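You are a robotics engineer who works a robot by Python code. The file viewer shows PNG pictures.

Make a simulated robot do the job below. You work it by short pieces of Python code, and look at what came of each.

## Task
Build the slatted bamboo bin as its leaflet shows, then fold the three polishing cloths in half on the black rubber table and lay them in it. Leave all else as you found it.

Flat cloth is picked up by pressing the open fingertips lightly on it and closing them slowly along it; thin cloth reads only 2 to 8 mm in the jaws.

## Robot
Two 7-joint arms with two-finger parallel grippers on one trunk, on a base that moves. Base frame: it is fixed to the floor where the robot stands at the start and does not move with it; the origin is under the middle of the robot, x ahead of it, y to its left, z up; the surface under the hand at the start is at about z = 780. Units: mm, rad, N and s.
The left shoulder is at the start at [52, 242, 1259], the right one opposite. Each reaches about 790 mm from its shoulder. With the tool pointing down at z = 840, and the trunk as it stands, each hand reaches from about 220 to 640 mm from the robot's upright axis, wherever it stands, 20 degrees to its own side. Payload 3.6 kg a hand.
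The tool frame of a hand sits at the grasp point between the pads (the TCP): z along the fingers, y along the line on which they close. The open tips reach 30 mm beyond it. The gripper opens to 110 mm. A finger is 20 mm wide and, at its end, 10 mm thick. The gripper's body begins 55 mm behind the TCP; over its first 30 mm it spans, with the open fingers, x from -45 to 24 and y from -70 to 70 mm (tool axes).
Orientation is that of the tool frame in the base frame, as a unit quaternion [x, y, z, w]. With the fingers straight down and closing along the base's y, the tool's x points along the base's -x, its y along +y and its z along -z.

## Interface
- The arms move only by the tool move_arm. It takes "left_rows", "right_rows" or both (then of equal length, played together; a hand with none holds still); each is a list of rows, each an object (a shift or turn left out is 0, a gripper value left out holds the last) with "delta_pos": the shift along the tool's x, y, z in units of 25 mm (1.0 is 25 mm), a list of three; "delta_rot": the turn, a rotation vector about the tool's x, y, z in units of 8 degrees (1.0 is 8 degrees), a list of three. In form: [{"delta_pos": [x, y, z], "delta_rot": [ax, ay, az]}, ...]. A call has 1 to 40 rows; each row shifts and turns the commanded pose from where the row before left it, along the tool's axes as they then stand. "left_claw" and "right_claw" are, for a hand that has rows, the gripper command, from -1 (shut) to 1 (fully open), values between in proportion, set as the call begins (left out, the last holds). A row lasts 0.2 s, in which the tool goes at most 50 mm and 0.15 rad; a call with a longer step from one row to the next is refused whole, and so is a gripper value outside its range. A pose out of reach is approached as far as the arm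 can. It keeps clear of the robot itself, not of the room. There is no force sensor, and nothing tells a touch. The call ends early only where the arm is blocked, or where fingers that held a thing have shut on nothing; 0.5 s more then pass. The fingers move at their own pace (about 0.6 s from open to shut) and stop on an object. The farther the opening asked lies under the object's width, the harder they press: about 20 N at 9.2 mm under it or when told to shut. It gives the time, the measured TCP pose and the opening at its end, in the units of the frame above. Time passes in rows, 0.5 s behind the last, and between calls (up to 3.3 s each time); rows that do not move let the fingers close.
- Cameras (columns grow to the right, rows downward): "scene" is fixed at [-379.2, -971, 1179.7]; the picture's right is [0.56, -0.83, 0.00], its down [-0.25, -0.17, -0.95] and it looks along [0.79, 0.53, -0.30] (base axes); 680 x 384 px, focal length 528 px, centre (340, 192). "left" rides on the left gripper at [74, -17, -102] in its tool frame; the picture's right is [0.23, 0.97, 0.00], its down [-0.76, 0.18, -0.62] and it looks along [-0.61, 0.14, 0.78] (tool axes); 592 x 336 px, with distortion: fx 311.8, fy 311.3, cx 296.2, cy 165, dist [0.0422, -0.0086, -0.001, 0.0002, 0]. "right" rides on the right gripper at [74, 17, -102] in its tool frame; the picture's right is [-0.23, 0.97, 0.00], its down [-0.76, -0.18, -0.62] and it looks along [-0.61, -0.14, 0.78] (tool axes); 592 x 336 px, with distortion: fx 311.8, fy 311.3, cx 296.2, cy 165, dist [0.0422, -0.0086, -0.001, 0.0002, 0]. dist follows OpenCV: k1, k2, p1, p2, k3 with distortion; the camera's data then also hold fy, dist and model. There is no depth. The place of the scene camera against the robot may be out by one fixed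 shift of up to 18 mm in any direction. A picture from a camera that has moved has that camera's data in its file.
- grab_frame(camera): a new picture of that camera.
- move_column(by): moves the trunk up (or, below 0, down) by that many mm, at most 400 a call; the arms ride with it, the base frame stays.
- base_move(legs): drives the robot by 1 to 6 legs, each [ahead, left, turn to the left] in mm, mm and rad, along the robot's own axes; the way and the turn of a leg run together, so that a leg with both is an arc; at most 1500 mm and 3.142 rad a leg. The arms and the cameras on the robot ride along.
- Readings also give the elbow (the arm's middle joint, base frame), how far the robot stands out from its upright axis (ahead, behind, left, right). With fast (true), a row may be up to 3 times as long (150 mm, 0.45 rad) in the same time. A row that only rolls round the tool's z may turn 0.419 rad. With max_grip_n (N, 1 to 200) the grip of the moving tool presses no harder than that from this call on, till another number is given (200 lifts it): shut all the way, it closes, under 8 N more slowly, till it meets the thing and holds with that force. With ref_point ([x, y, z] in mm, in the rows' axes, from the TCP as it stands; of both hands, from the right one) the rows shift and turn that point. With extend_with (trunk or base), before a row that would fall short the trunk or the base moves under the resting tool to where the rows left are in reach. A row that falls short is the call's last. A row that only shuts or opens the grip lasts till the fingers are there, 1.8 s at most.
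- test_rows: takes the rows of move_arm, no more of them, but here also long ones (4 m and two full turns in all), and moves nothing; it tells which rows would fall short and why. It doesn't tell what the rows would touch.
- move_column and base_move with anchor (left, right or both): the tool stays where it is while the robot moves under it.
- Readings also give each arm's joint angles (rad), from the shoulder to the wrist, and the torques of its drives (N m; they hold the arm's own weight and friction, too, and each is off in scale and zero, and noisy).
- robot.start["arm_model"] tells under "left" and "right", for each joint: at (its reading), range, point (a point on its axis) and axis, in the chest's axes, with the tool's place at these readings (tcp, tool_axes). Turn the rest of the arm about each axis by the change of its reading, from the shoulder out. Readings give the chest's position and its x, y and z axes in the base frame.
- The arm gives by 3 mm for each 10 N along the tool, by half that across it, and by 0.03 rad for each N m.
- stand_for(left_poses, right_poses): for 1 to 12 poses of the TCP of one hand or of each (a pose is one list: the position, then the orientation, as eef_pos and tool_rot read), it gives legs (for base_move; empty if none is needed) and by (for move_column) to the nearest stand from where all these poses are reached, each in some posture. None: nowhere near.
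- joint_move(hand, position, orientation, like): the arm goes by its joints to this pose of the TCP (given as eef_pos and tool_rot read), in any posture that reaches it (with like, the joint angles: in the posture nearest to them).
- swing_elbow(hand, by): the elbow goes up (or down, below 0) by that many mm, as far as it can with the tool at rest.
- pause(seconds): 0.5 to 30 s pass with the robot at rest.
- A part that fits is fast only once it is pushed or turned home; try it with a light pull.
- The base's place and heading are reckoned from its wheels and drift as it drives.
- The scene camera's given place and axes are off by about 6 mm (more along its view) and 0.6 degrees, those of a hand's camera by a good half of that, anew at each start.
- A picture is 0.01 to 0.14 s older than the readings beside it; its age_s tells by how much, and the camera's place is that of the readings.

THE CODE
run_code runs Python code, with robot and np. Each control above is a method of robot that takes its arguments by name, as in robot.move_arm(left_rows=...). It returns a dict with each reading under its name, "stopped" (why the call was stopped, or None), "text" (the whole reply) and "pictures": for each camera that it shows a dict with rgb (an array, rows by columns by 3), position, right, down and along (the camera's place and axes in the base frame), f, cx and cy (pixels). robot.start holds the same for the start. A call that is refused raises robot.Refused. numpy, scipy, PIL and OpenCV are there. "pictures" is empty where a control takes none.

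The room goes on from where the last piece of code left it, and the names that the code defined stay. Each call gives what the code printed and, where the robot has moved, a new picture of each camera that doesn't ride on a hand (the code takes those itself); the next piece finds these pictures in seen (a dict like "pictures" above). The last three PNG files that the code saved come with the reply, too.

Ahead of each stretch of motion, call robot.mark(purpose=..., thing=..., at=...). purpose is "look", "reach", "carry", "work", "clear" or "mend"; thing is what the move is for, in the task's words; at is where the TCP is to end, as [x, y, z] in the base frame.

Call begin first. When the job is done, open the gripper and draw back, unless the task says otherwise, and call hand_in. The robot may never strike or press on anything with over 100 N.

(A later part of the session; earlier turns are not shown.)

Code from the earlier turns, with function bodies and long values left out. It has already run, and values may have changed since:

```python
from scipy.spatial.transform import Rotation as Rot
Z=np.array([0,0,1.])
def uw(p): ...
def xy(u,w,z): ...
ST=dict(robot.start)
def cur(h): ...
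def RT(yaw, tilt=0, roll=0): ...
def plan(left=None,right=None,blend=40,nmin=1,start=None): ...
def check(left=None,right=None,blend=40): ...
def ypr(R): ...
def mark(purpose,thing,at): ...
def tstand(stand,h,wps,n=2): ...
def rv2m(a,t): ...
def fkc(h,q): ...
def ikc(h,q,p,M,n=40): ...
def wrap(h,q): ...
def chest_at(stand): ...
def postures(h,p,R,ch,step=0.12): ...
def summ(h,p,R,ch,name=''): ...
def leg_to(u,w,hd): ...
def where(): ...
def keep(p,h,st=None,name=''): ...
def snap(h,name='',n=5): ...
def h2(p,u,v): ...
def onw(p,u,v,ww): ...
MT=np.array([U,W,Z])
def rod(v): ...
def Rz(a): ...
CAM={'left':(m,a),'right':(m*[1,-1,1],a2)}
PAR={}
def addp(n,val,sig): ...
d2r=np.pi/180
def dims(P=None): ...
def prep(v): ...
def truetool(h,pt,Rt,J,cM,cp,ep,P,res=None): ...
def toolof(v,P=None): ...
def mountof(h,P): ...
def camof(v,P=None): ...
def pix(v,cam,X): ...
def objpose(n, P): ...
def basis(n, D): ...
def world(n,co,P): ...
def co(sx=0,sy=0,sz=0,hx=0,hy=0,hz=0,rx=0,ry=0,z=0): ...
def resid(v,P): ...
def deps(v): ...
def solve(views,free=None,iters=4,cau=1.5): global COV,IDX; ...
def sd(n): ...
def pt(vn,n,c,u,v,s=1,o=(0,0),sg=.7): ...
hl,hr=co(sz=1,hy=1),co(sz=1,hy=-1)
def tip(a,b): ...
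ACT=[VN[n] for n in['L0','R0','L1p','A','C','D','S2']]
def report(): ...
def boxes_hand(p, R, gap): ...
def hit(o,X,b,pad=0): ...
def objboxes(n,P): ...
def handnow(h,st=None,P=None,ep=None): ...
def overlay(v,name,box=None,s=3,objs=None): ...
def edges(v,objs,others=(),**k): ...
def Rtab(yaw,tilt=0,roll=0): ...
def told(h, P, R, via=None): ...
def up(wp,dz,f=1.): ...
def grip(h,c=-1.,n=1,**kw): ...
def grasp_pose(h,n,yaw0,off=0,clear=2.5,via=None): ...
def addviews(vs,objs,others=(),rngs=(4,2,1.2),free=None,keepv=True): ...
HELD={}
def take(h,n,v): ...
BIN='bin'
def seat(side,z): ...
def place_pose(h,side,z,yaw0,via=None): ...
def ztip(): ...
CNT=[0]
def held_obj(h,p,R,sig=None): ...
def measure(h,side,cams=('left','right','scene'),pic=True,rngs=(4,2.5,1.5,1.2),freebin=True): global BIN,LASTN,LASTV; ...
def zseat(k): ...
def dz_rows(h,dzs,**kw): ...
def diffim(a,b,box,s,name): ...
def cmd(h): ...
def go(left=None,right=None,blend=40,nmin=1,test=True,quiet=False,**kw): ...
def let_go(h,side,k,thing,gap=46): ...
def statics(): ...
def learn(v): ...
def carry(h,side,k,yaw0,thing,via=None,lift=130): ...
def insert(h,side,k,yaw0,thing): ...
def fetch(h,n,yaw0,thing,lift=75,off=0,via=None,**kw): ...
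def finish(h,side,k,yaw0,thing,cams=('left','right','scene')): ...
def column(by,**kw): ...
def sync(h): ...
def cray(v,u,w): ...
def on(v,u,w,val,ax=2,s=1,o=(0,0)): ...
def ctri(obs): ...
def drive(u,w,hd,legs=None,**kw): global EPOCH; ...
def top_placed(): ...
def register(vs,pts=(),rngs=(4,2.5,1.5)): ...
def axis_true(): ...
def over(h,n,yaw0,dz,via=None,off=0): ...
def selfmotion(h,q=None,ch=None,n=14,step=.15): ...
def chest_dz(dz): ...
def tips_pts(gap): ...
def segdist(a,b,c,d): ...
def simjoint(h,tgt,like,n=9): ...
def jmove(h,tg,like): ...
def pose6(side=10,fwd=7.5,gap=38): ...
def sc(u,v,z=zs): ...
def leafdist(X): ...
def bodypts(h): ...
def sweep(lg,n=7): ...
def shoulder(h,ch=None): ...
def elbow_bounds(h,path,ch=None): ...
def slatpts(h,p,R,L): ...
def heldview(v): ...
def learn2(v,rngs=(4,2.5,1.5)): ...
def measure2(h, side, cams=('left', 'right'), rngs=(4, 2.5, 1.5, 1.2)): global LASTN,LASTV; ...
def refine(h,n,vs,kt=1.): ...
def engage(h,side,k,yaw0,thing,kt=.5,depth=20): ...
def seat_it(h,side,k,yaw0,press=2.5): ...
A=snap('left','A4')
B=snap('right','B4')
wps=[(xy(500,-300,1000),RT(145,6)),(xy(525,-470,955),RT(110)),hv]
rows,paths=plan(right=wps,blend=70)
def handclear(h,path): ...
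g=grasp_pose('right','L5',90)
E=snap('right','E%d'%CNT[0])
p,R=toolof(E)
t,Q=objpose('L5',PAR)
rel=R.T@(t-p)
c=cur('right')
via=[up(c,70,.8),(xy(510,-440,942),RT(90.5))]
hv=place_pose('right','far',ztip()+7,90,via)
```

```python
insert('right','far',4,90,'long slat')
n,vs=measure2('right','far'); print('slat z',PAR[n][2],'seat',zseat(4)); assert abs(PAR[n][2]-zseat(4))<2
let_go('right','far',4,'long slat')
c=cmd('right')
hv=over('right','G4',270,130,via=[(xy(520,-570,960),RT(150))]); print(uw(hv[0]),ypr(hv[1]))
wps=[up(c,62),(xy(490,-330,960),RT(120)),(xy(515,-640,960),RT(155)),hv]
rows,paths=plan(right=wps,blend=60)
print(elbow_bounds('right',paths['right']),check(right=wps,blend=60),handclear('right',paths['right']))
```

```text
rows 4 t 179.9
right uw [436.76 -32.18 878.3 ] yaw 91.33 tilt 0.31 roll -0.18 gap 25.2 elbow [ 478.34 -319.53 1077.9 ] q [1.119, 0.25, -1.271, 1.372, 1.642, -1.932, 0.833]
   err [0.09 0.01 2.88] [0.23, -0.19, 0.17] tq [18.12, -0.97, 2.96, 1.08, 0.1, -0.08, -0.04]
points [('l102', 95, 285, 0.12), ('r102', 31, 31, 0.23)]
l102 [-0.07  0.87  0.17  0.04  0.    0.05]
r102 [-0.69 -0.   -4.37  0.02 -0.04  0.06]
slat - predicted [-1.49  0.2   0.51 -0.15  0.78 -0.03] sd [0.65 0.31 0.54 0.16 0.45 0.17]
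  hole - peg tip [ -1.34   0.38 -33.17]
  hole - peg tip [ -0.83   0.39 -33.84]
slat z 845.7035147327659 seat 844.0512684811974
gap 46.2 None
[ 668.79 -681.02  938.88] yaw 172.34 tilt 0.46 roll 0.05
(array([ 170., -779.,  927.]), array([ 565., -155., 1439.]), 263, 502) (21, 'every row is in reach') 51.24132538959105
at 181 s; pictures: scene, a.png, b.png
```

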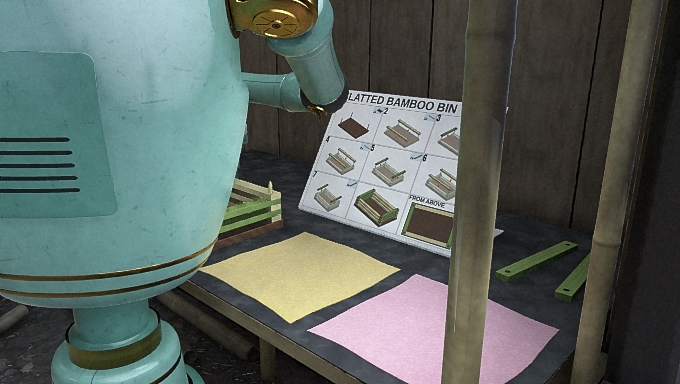

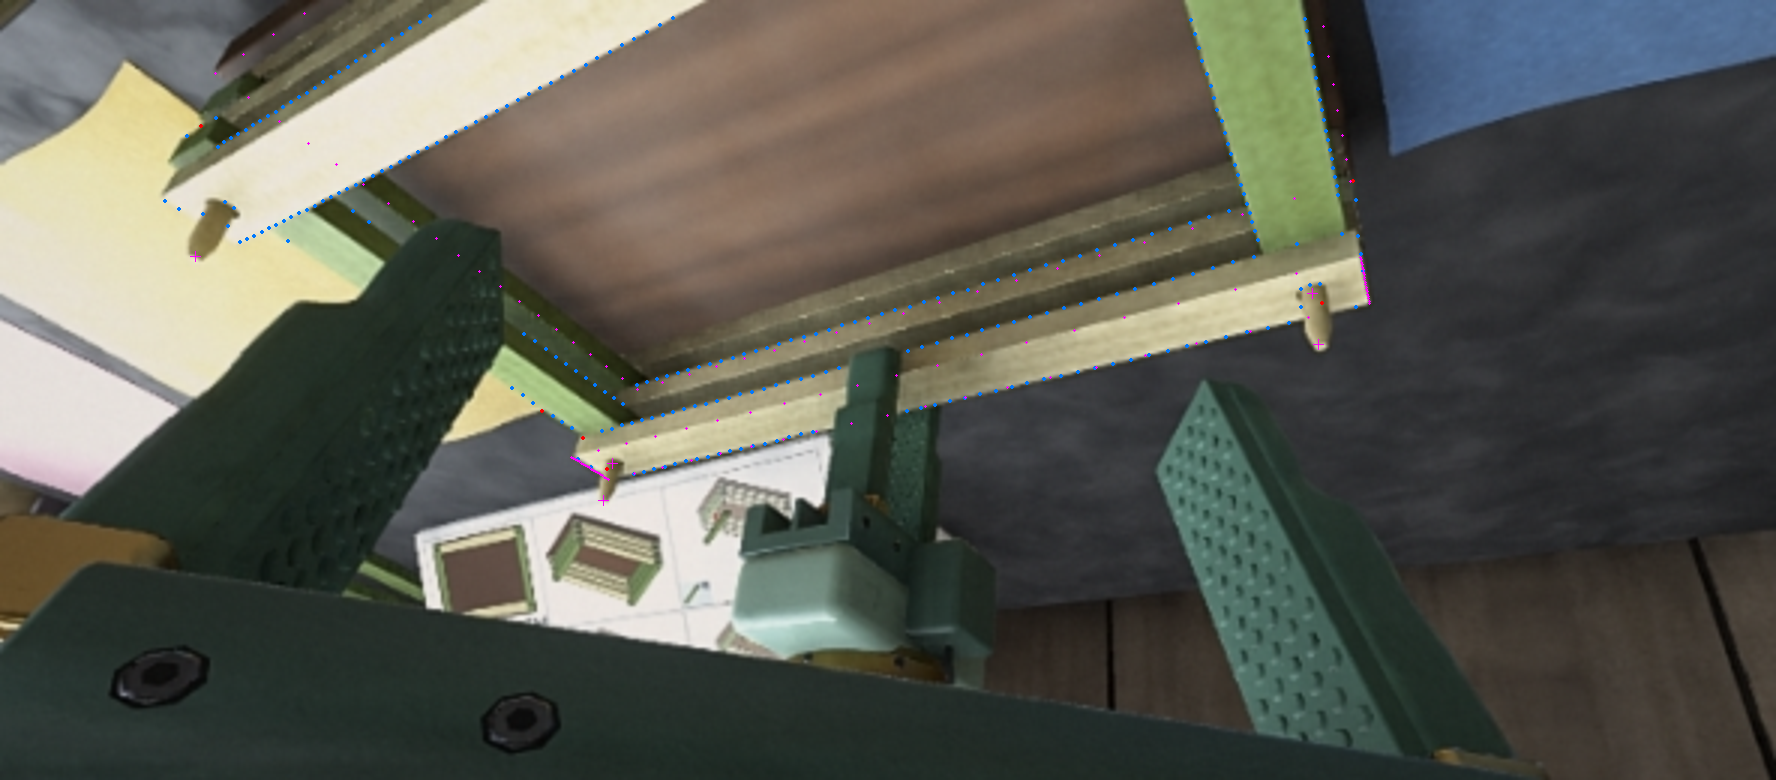

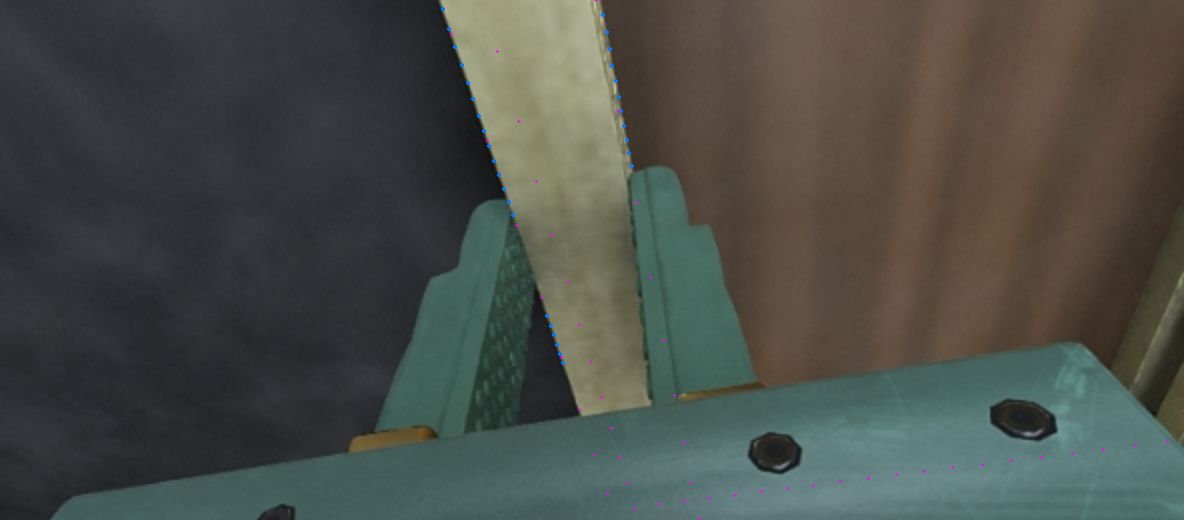

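```python
import inspect
print([ (uw(w[0])) for w in wps], uw(hv[0]))
mark('reach','short slat',grasp_pose('right','G4',270,via=wps)[0])
go(right=wps,blend=60)
CNT[0]+=1; v=snap('right','r%d'%CNT[0],4); learn2(v)
overlay(v,'a.png',(0,0,592,336),2,['G4','G5'])
print(PAR['G4'],sd('G4'),PAR['G5'],sd('G5'))
print(ST['right_elbow'] if 'right_elbow' in ST else ST.keys())
```

```text
[array([436.67, -32.2 , 937.42]), array([ 490., -330.,  960.]), array([ 515., -640.,  960.]), array([ 668.79, -681.02,  938.88])] [ 668.79 -681.02  938.88]
rows 21 t 185.9
right uw [ 666.42 -682.03  938.5 ] yaw 172.18 tilt 0.49 roll 0.16 gap 46.2 elbow [ 425.32 -725.23 1282.  ] q [0.965, 1.888, -1.508, 1.496, 2.194, -1.159, -2.407]
   err [-2.37 -1.01 -0.38] [0.12, -0.0, -0.16] tq [1.62, 10.26, 4.58, -2.4, -0.01, 0.18, 0.0]
r104 170 med 0.14 [ 0.23  0.22  0.14  0.01 -0.01 -0.01]
[ 671.31 -684.01   -1.72] [0.82 0.8  0.  ] [ 675.26 -761.64   -1.5 ] [0.95 0.86 0.  ]
[303.9, -783.9, 1282.0]
at 186 s; pictures: scene, a.png
```

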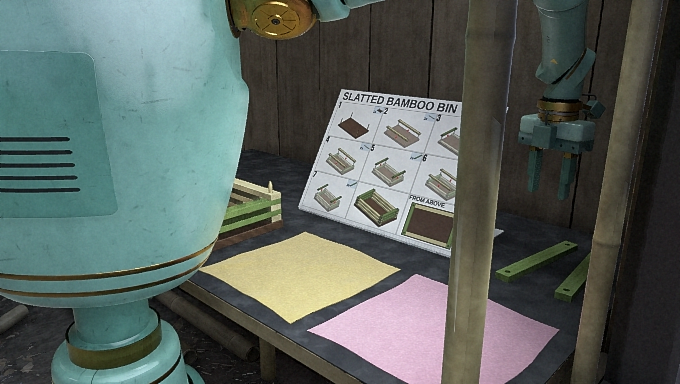

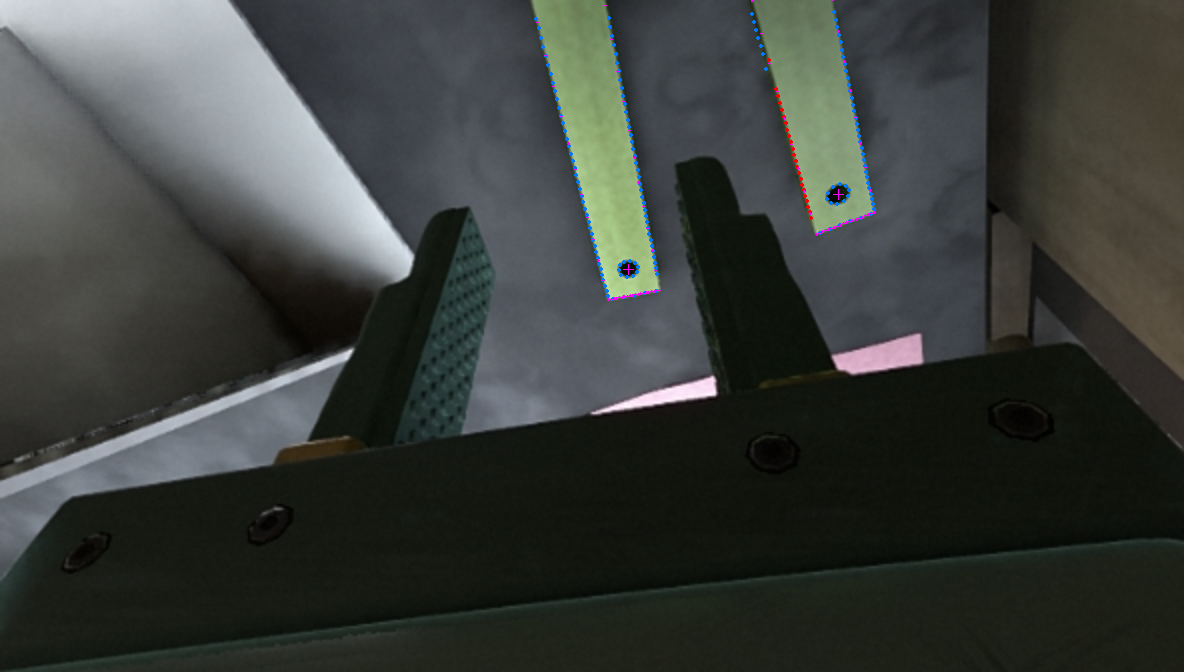

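```python
g=grasp_pose('right','G4',270); print(uw(g[0]))
print(elbow_bounds('right',[cur('right'),g]))
go(right=[up(g,25,1),up(g,0,.4)],blend=10)
CNT[0]+=1; v=snap('right','r%d'%CNT[0],4); learn2(v)
overlay(v,'a.png',(0,0,592,336),2,['G4','G5'])
p,R=toolof(v); t,Q=objpose('G4',PAR); print(R.T@(t-p),Rot.from_matrix(R.T@Q).as_euler('xyz',degrees=True))
```

```text
[ 667.47 -681.34  809.46]
(array([ 381., -745.,  978.]), array([ 563., -420., 1356.]), 480, 524)
rows 5 t 187.3
right uw [ 665.08 -682.55  809.1 ] yaw 172.18 tilt 0.36 roll 0.06 gap 46.2 elbow [ 475.06 -687.69 1217.1 ] q [0.887, 1.6, -1.77, 1.239, 2.269, -0.785, -2.644]
   err [-2.39 -1.21 -0.36] [0.08, -0.06, -0.13] tq [4.2, 11.31, 2.78, -2.82, -0.01, 0.18, 0.0]
r105 171 med 0.30 [-0.11  0.6   0.45  0.02 -0.01 -0.03]
[ 2.37 -0.4  33.5 ] [-179.98    0.11   89.83]
at 187 s; pictures: scene, a.png
```

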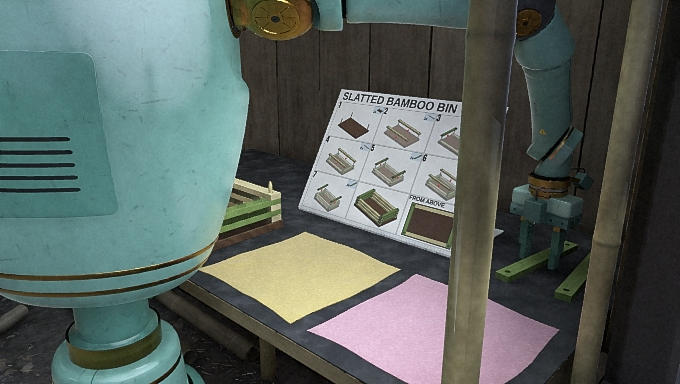

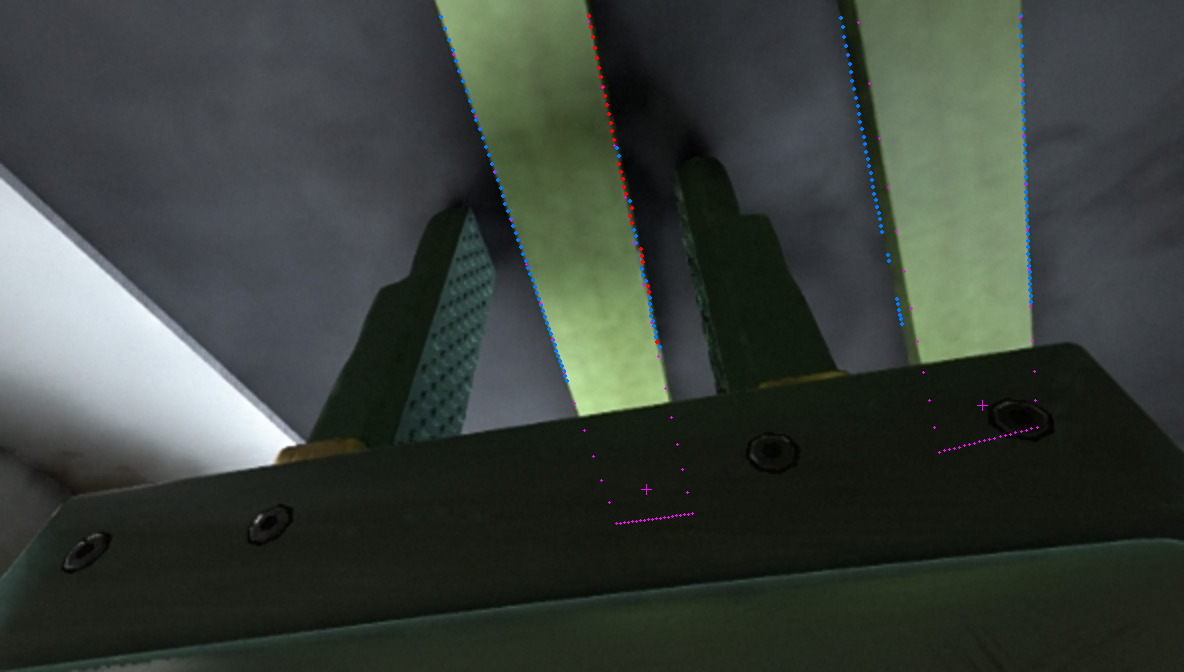

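```python
take('right','G4',v); grip('right')
print(dims())
p0,R0=cmd('right')
via=[(p0+Z*45,R0,.7),(xy(520,-665,900),RT(176),1),(xy(440,-480,945),RT(180),1)]
tg=place_pose('right','right',ztip()+7,180,via=via); print(uw(tg[0]))
wps=via+[up(tg,22,1),up(tg,0,.4)]
rows,paths=plan(None,wps,60,1,{'right':cmd('right')})
s=paths['right']; print(len(s),check(right=wps,blend=60))
for p,R in s: 
    X=slatpts('right',p,R,222); print(uw(p).round(),round(leafdist(X)),X[:,2].min().round(),X[:,1].max().round())
print(elbow_bounds('right',s))
```

```text
in hand before closing [ 2.37 -0.4  33.5 ] [-179.98    0.11   89.83]
gap 25.2 None
{'zt': np.float64(778.3662360165125), 'ts': np.float64(11.668981670464447), 'ws': np.float64(25.69293461194433), 'LL': np.float64(363.84063020742906), 'LS': np.float64(223.83375248328025), 'HL': np.float64(331.8148781208975), 'HS': np.float64(192.12475705831073), 'rh': np.float64(4.869450087605395), 'tb': np.float64(17.71650018672535), 'BL': np.float64(365.70140881247994), 'BS': np.float64(226.03990038644082), 'rp': np.float64(3.63736111503084), 'hp': np.float64(83.15830569707366), 'fx': np.float64(9.388358489806022)}
[ 341.07 -200.    921.2 ]
19 (18, 'right hand would fall short: row 9, 10, 11, 12, 13, 14, 15, 16 (row 9: joint 4 at its end (1 is at the shoulder); short by 23.0 mm and 0.0 rad; another posture of the arm reaches the last pose; with extend_with the robot looks for a place from which the rows are in reach)')
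[ 667. -681.  809.] 85 775.0 -654.0
[ 667. -681.  831.] 86 797.0 -654.0
[ 650. -679.  860.] 90 825.0 -653.0
[ 609. -675.  873.] 92 839.0 -650.0
[ 567. -670.  885.] 91 852.0 -647.0
[ 529. -654.  899.] 77 865.0 -633.0
[ 502. -622.  910.] 47 877.0 -603.0
[ 484. -583.  920.] 35 886.0 -565.0
[ 467. -543.  930.] 54 896.0 -528.0
[ 451. -504.  938.] 72 905.0 -490.0
[ 435. -463.  943.] 87 910.0 -450.0
[ 420. -422.  945.] 101 911.0 -409.0
[ 405. -381.  944.] 112 911.0 -367.0
[ 390. -339.  944.] 124 910.0 -325.0
[ 376. -298.  944.] 135 910.0 -284.0
[ 361. -257.  944.] 147 910.0 -242.0
[ 348. -219.  943.] 158 909.0 -204.0
[ 341. -200.  934.] 158 900.0 -185.0
[ 341. -200.  921.] 152 887.0 -185.0
(array([  56., -779.,  921.]), array([ 565., -156., 1423.]), 201, 524)
at 188 s; pictures: scene
```

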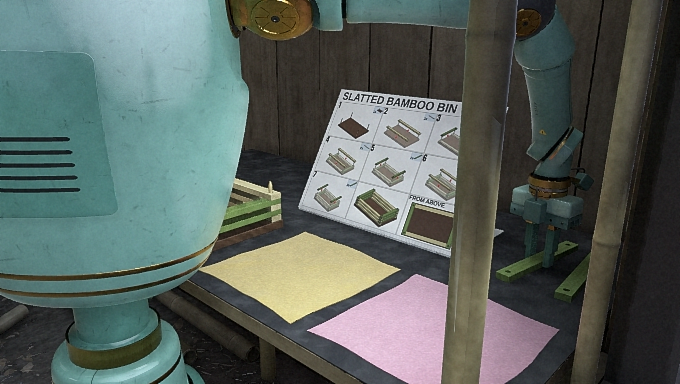

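```python
via=[(p0+Z*40,R0,.7),(xy(470,-660,865),RT(176),1),(xy(440,-470,862),RT(180),1),(xy(420,-290,938),RT(180),1)]
tg=place_pose('right','right',ztip()+7,180,via=via); print(uw(tg[0]))
wps=via+[up(tg,18,1),up(tg,0,.4)]
rows,paths=plan(None,wps,60,1,{'right':cmd('right')})
s=paths['right']; print(len(s),check(right=wps,blend=60))
for p,R in s: 
    X=slatpts('right',p,R,224); print(uw(p).round(),round(leafdist(X)),X[:,2].min().round(),X[:,1].max().round())
print(elbow_bounds('right',s),handclear('right',s))
print(PAR[BIN], world(BIN,np.array([tip(a,b) for a in(1,-1) for b in(1,-1)]),PAR), HELD['right'])
```

```text
[ 341.47 -200.67  920.69]
20 (19, 'every row is in reach')
[ 667. -681.  809.] 85 775.0 -654.0
[ 667. -681.  830.] 86 796.0 -654.0
[ 644. -679.  851.] 89 817.0 -652.0
[ 602. -674.  855.] 90 821.0 -649.0
[ 559. -670.  858.] 90 824.0 -646.0
[ 517. -664.  861.] 89 828.0 -642.0
[ 480. -644.  864.] 70 830.0 -624.0
[ 462. -607.  864.] 38 831.0 -588.0
[ 455. -564.  863.] 34 830.0 -548.0
[ 448. -522.  863.] 36 829.0 -507.0
[ 442. -480.  866.] 44 833.0 -466.0
[ 437. -439.  876.] 50 843.0 -426.0
[ 432. -400.  892.] 62 858.0 -387.0
[ 428. -360.  908.] 74 875.0 -347.0
[ 422. -321.  924.] 85 891.0 -308.0
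[ 408. -283.  935.] 102 901.0 -269.0
[ 383. -248.  938.] 124 905.0 -234.0
[ 357. -218.  939.] 147 905.0 -203.0
[ 342. -201.  933.] 156 899.0 -185.0
[ 341. -201.  921.] 151 887.0 -185.0
(array([  56., -780.,  921.]), array([ 565., -156., 1418.]), 247, 524) 45.53661522245296
[353.16 -32.21   0.  ] [[ 448.62  134.04  878.24]
 [ 449.82 -197.77  878.24]
 [ 256.5   133.35  878.24]
 [ 257.7  -198.46  878.24]] {'n': 'G4', 't': array([ 2.37,  0.  , 33.5 ]), 'R': array([[ 0.,  1., -0.],
       [ 1.,  0.,  0.],
       [ 0., -0., -1.]])}
at 188 s; pictures: scene
```

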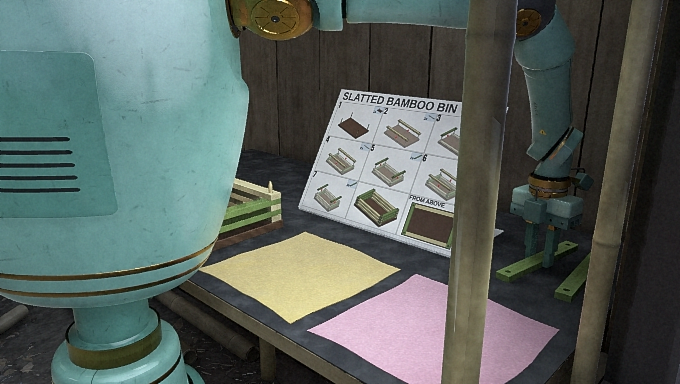

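```python
mark('carry','short slat',tg[0])
go(right=wps,blend=60)
sync('right')
n,vs=measure2('right','right')
```

```text
rows 19 t 192.1
right uw [ 340.38 -200.76  920.6 ] yaw -178.94 tilt 0.24 roll 0.10 gap 25.2 elbow [ 543.06 -407.62 1137.1 ] q [1.325, 0.62, -1.679, 2.267, 1.728, -1.834, -0.143]
   err [-1.09 -0.09 -0.09] [0.15, 0.07, -0.19] tq [16.17, 0.44, 4.46, 1.89, -0.01, 0.15, -0.08]
points [('l106', 44, 288, 0.16), ('r106', 47, 83, 0.13)]
l106 [ 0.32  1.49 -0.44 -0.06  0.19  0.03]
r106 [-1.19  0.52  0.21 -0.04  0.05 -0.05]
slat - predicted [-0.46 -0.06  2.13 -0.31 -0.25  0.09] sd [0.36 0.79 0.44 0.13 0.47 0.13]
  hole - peg tip [-1.37  0.08  8.84]
  hole - peg tip [-1.36  0.39 10.53]
at 192 s; pictures: scene, a.png, b.png
```

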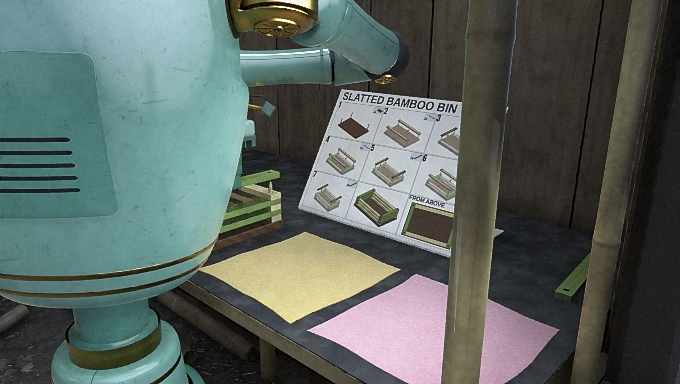

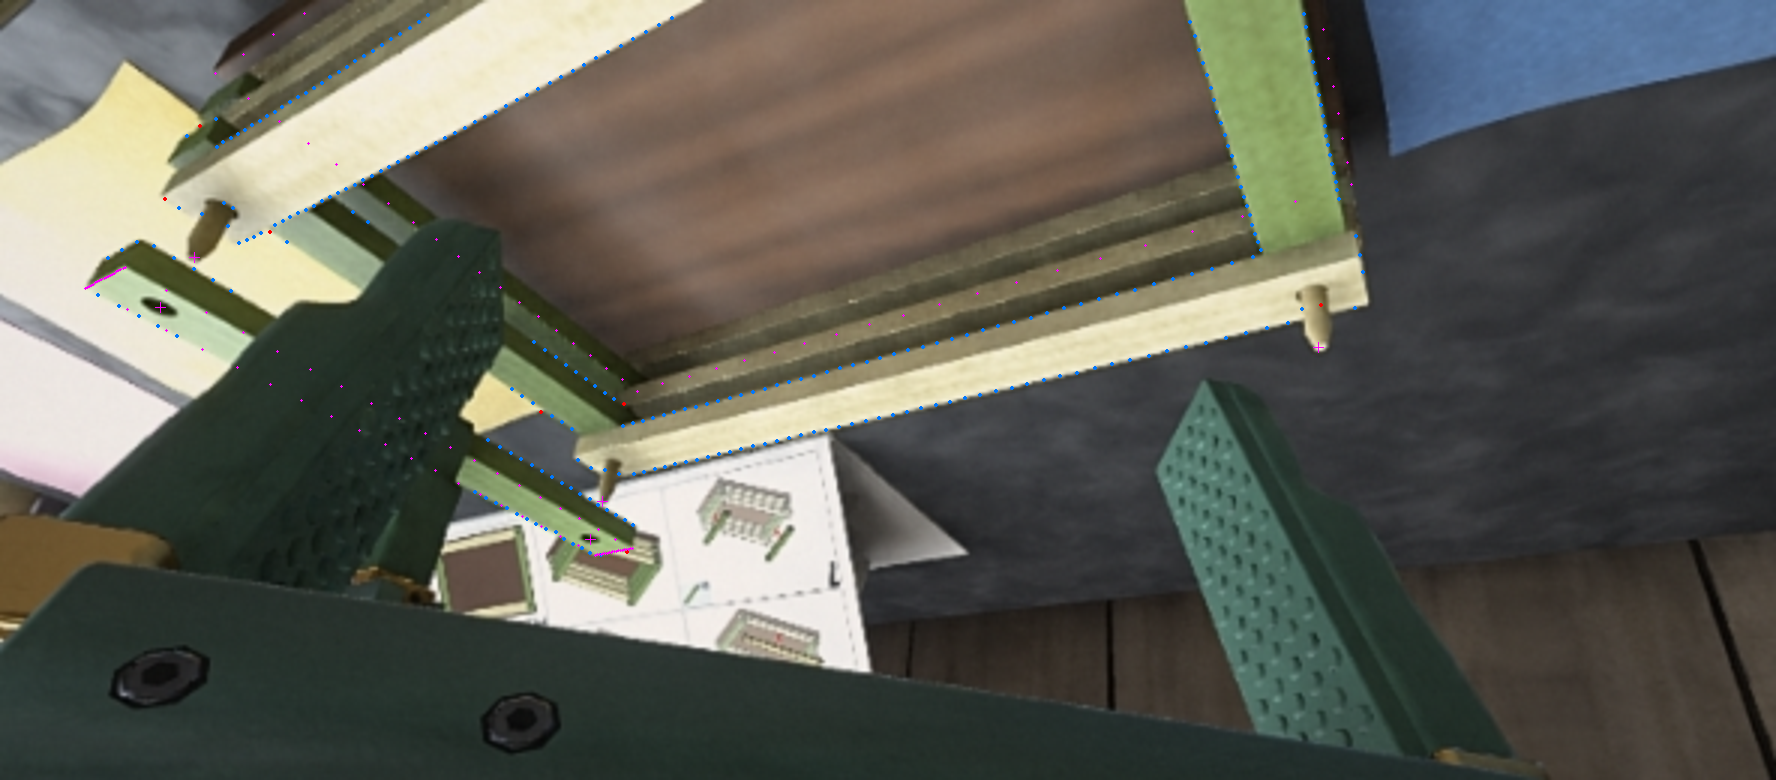

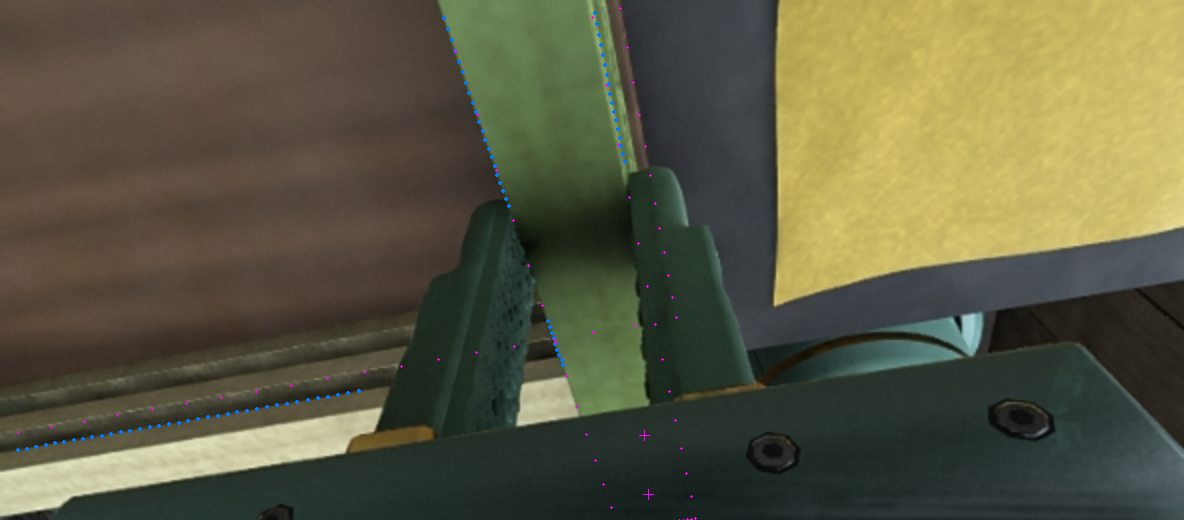

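```python
insert('right','right',5,180,'short slat')
print('zseat',zseat(5))
n,vs=measure2('right','right')
print(PAR[n])
```

```text
rows 4 t 193.1
right uw [ 340.79 -200.8   889.  ] yaw -178.82 tilt -0.45 roll 0.15 gap 25.2 elbow [ 535.43 -410.58 1117.1 ] q [1.246, 0.611, -1.703, 2.213, 1.614, -1.801, -0.185]
   err [-0.42 -0.03  3.23] [0.11, -0.22, 0.02] tq [11.91, 0.16, 2.49, 0.92, 0.13, 0.46, -0.07]
zseat 856.0827362032379
points [('l108', 28, 246, 0.14), ('r108', 43, 43, 0.07)]
l108 [ 0.73  1.27 -0.49 -0.05  0.18  0.07]
r108 [-0.    0.23 -0.13  0.   -0.    0.01]
slat - predicted [-0.25 -0.16 -1.56 -0.35 -0.16 -0.03] sd [0.38 0.81 0.55 0.18 0.53 0.15]
  hole - peg tip [ -0.25   0.2  -23.57]
  hole - peg tip [ -0.25   0.42 -22.57]
[ 353.51 -197.81  856.17   -0.01    0.     -1.57]
at 193 s; pictures: scene, a.png, b.png
```

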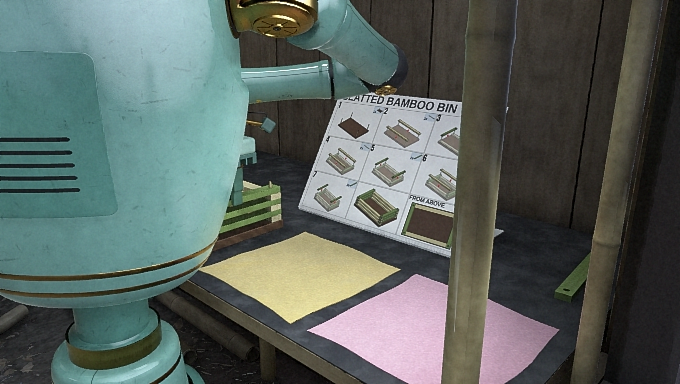

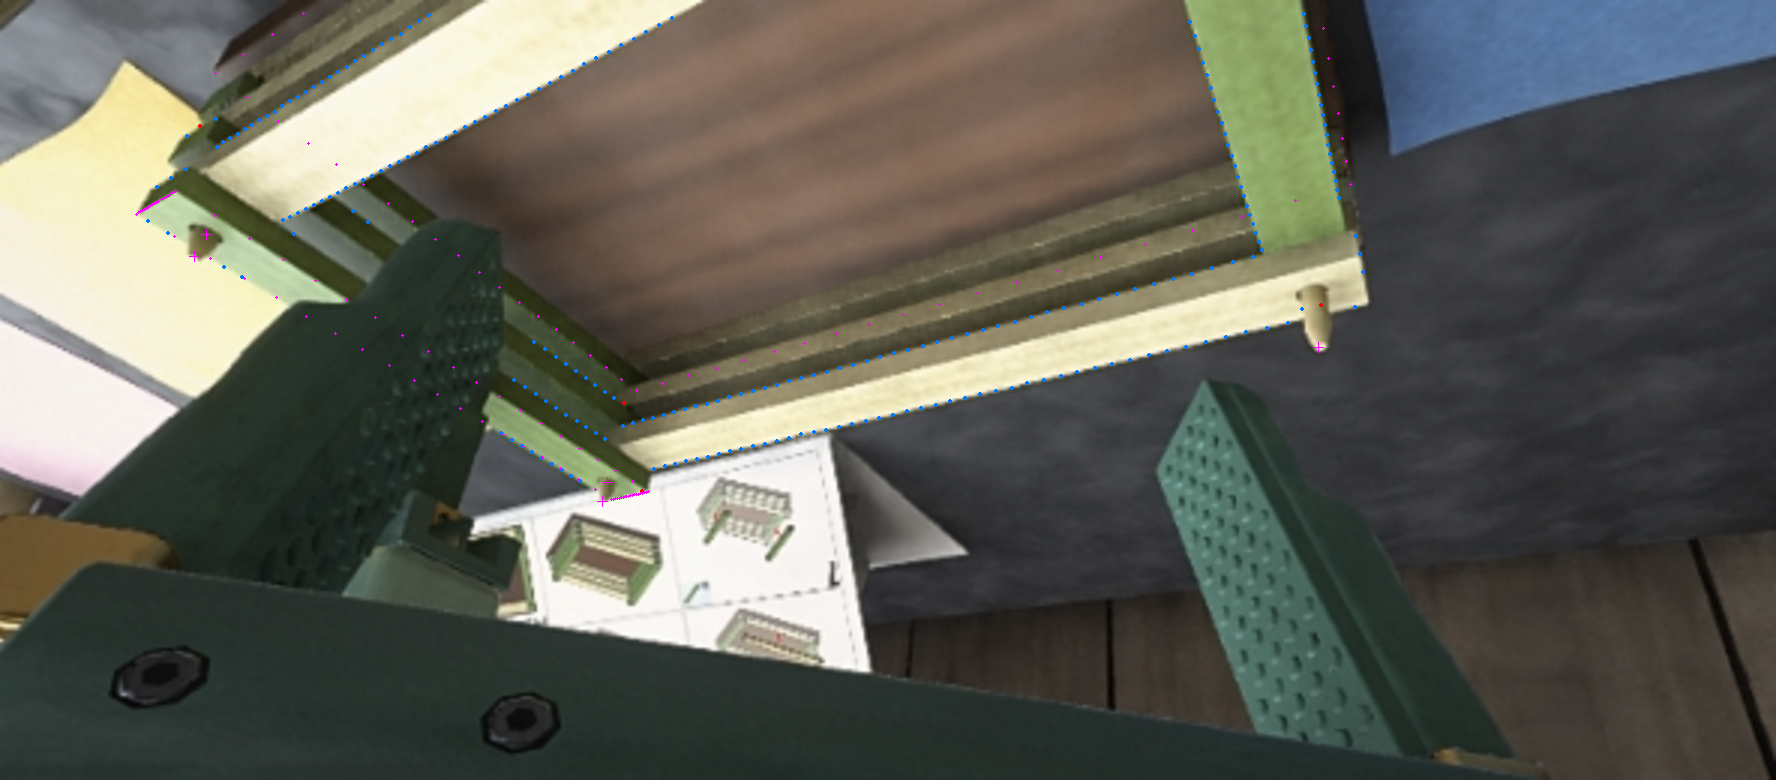

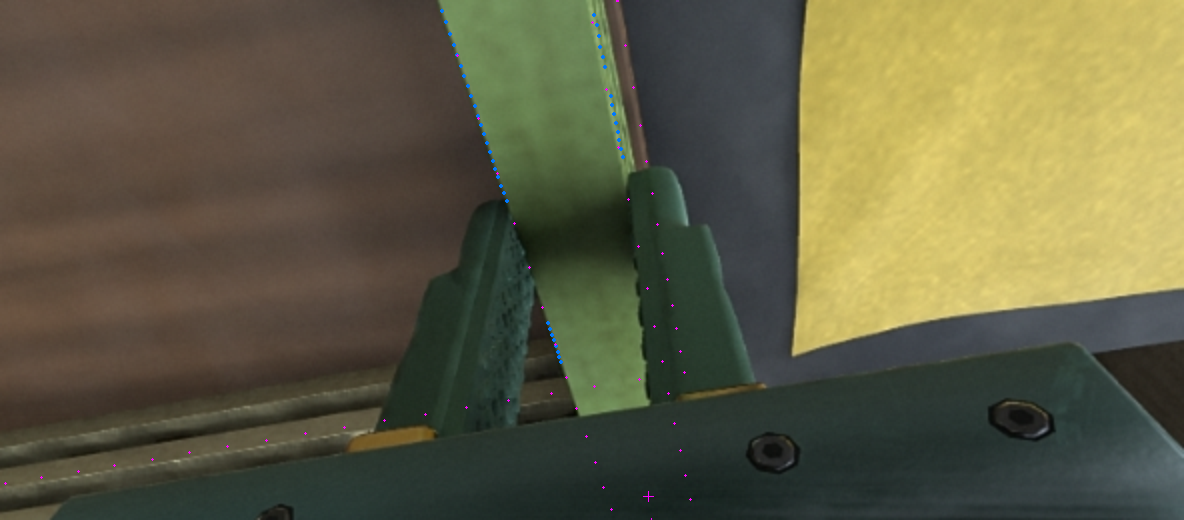

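```python
let_go('right','right',5,'short slat')
p0,R0=cmd('right')
via=[(p0+Z*50,R0,.7),(xy(420,-290,938),RT(180),1),(xy(455,-470,870),RT(181),1),(xy(520,-680,890),RT(183),1)]
hv=over('right','G5',270,110,via=via); print(uw(hv[0]))
wps=via+[up(hv,0,1)]
rows,paths=plan(None,wps,60,1,{'right':cmd('right')})
s=paths['right']; print(len(s),check(right=wps,blend=60))
print(elbow_bounds('right',s),handclear('right',s))
g=grasp_pose('right','G5',270,via=wps); print(uw(g[0]),elbow_bounds('right',[hv,g]))
for a in s: print(uw(a[0]).round(),elbow_bounds('right',[a])[0][1],end='; ')
```

```text
gap 46.2 None
[ 673.87 -759.47  919.48]
20 (19, 'every row is in reach')
(array([  56., -778.,  921.]), array([ 565., -155., 1416.]), 250, 529) 87.47939496894912
[ 674.04 -759.46  810.43] (array([ 388., -742., 1016.]), array([ 561., -501., 1309.]), 529, 564)
[ 341. -201.  886.] -458.0; [ 341. -201.  907.] -449.0; [ 350. -211.  935.] -448.0; [ 379. -243.  937.] -493.0; [ 405. -277.  936.] -542.0; [ 423. -315.  927.] -593.0; [ 433. -355.  913.] -642.0; [ 440. -395.  898.] -684.0; [ 448. -435.  884.] -717.0; [ 458. -476.  876.] -742.0; [ 470. -518.  875.] -759.0; [ 482. -559.  878.] -770.0; [ 495. -600.  882.] -775.0; [ 509. -641.  886.] -778.0; [ 532. -676.  892.] -778.0; [ 565. -703.  899.] -775.0; [ 603. -723.  906.] -768.0; [ 639. -741.  913.] -757.0; [ 663. -754.  917.] -748.0; [ 674. -759.  919.] -742.0;
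at 194 s; pictures: scene
```

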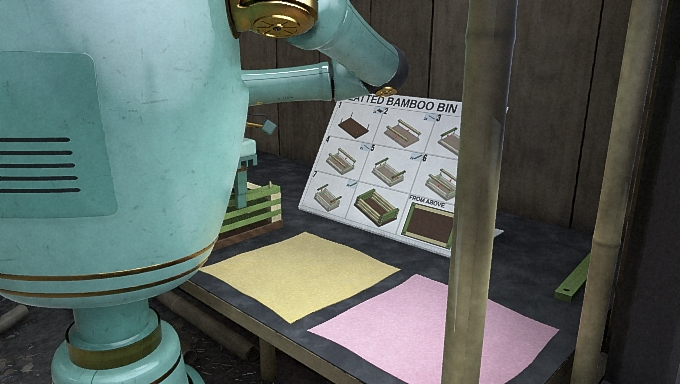

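```python
mark('reach','short slat',g[0])
go(right=wps,blend=60)
CNT[0]+=1; v=snap('right','r%d'%CNT[0],4); learn2(v)
overlay(v,'a.png',(0,0,592,336),2,['G5'])
print(PAR['G5'],sd('G5'))
```

```text
rows 19 t 197.9
right uw [ 674.4  -759.45  921.4 ] yaw -175.27 tilt 0.46 roll -0.02 gap 46.2 elbow [ 428.64 -725.7  1258.9 ] q [1.126, 1.841, -1.742, 1.197, 2.342, -1.173, -2.93]
   err [0.53 0.02 1.92] [-0.02, 0.06, -0.03] tq [0.31, 8.9, 3.81, -3.03, 0.01, 0.15, 0.0]
r110 100 med 0.11 [ 0.02  0.01  0.12 -0.   -0.    0.01]
[ 675.05 -762.25   -1.5 ] [0.93 0.81 0.  ]
at 198 s; pictures: scene, a.png
```

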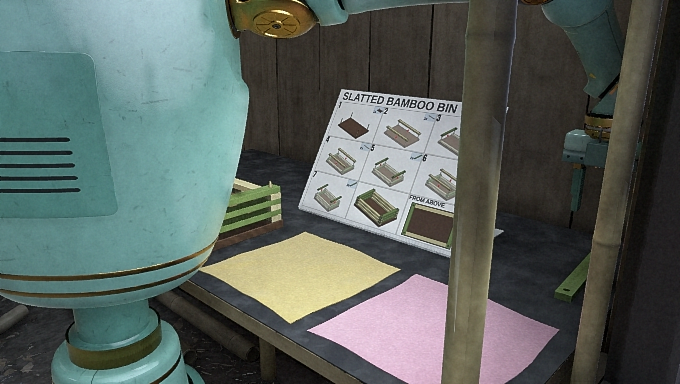

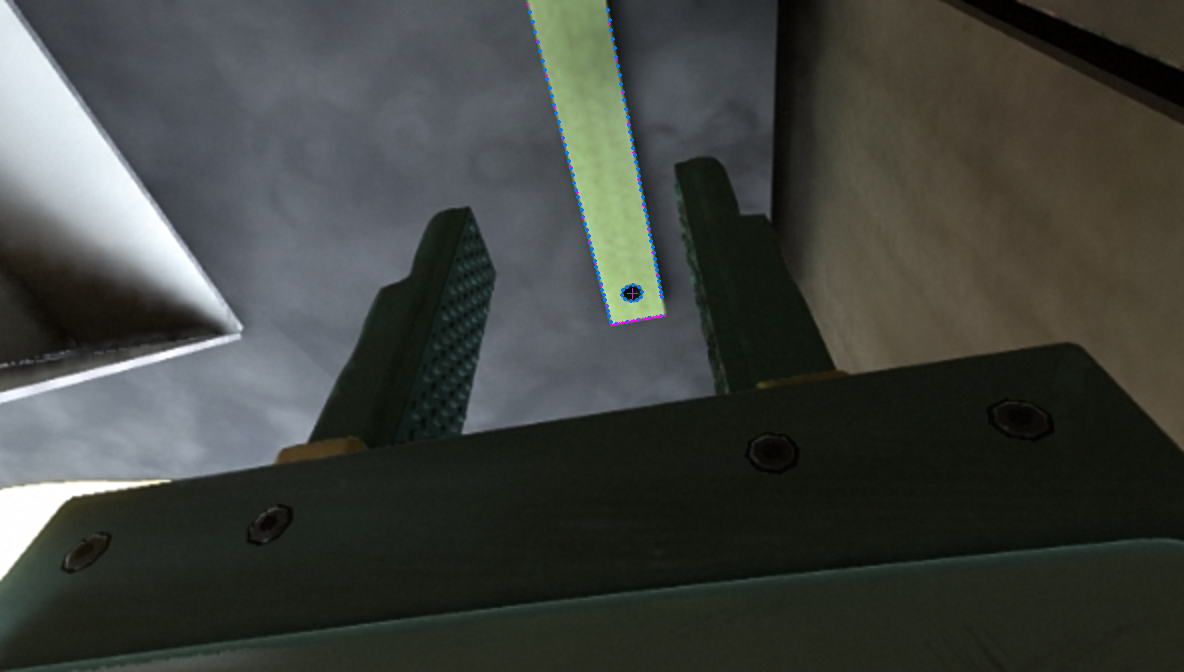

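```python
g=grasp_pose('right','G5',270); print(uw(g[0]))
go(right=[up(g,25,1),up(g,0,.4)],blend=10)
CNT[0]+=1; v=snap('right','r%d'%CNT[0],4); learn2(v)
overlay(v,'a.png',(0,0,592,336),2,['G5'])
p,R=toolof(v); t,Q=objpose('G5',PAR); rel=R.T@(t-p); print(rel,Rot.from_matrix(R.T@Q).as_euler('xyz',degrees=True))
if abs(rel[1])<3 and 31<rel[2]<36:
    take('right','G5',v); grip('right')
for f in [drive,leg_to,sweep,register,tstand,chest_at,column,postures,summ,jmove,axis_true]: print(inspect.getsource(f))
```

```text
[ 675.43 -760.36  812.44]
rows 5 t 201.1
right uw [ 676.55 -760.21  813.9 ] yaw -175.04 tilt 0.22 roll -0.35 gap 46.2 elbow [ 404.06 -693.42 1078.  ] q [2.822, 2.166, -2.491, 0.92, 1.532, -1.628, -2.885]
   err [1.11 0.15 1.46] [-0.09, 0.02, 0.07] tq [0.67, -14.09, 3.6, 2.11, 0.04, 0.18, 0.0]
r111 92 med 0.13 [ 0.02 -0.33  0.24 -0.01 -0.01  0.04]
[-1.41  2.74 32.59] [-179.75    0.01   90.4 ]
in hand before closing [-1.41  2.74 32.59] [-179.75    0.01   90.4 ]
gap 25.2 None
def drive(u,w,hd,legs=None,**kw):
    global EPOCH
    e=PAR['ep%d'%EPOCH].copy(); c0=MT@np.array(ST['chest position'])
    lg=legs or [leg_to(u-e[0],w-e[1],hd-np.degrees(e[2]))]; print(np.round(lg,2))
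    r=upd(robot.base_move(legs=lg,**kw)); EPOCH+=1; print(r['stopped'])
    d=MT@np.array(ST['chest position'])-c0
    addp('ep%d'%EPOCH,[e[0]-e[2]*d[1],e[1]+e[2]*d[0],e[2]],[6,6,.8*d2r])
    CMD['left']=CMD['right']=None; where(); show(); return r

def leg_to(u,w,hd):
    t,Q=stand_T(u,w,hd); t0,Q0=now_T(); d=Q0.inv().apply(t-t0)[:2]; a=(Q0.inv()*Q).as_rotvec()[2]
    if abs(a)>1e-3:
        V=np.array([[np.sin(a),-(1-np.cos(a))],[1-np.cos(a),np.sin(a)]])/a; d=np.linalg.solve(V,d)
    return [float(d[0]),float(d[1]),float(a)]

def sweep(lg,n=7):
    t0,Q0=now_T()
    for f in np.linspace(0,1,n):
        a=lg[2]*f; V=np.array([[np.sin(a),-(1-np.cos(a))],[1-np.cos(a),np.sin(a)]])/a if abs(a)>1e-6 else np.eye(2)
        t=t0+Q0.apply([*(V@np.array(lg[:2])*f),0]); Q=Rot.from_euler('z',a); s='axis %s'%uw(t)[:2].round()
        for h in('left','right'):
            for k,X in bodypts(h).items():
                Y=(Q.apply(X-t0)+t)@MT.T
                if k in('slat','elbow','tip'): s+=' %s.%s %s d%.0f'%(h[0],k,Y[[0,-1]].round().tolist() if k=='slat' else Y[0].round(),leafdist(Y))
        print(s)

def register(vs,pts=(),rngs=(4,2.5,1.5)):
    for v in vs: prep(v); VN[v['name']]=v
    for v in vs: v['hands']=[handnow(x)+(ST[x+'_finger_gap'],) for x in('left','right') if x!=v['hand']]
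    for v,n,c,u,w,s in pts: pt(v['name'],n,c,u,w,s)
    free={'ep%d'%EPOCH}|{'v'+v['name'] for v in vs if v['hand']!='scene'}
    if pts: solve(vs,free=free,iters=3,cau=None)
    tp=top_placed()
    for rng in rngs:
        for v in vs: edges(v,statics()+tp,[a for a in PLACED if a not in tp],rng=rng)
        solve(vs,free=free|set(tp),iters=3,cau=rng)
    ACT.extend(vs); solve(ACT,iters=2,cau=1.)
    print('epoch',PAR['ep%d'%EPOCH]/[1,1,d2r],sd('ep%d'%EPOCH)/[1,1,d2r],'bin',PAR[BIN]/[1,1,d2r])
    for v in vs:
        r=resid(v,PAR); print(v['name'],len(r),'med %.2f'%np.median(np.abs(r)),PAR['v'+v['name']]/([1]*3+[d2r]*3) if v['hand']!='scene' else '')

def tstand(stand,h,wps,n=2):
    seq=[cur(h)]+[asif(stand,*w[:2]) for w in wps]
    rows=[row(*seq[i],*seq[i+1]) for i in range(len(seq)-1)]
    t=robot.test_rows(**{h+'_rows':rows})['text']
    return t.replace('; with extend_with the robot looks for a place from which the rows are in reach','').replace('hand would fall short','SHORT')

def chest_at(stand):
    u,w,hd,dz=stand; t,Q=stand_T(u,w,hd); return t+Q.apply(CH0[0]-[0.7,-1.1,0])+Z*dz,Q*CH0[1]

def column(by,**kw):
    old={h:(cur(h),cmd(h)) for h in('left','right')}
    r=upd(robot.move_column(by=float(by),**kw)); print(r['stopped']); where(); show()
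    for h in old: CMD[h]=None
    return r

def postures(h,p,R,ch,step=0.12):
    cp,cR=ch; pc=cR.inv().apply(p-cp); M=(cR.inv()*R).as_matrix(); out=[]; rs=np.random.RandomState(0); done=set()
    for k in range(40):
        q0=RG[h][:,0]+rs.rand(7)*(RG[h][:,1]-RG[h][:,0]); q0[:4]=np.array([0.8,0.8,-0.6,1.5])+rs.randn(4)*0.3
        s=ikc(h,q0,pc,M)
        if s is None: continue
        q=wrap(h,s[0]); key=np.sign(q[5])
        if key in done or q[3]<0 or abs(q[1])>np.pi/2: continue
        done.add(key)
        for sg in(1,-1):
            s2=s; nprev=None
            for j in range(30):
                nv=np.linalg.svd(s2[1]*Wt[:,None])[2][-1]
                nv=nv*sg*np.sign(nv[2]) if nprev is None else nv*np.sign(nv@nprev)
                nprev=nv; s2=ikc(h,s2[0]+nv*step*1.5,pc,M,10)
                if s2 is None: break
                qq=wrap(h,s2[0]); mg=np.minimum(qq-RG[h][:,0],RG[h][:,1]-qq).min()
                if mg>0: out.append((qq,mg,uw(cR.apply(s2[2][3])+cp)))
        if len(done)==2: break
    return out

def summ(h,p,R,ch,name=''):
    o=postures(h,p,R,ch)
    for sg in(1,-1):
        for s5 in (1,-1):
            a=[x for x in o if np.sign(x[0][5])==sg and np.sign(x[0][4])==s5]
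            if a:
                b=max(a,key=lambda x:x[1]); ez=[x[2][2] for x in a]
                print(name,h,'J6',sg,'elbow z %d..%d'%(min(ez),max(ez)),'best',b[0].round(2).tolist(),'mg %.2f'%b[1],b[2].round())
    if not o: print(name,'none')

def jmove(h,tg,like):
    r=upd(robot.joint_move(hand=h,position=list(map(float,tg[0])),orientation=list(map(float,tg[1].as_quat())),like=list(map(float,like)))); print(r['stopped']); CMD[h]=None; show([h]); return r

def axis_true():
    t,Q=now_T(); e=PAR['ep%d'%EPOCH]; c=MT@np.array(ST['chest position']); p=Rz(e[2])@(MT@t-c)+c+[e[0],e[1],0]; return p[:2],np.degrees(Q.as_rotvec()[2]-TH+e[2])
at 202 s; pictures: scene, a.png
```

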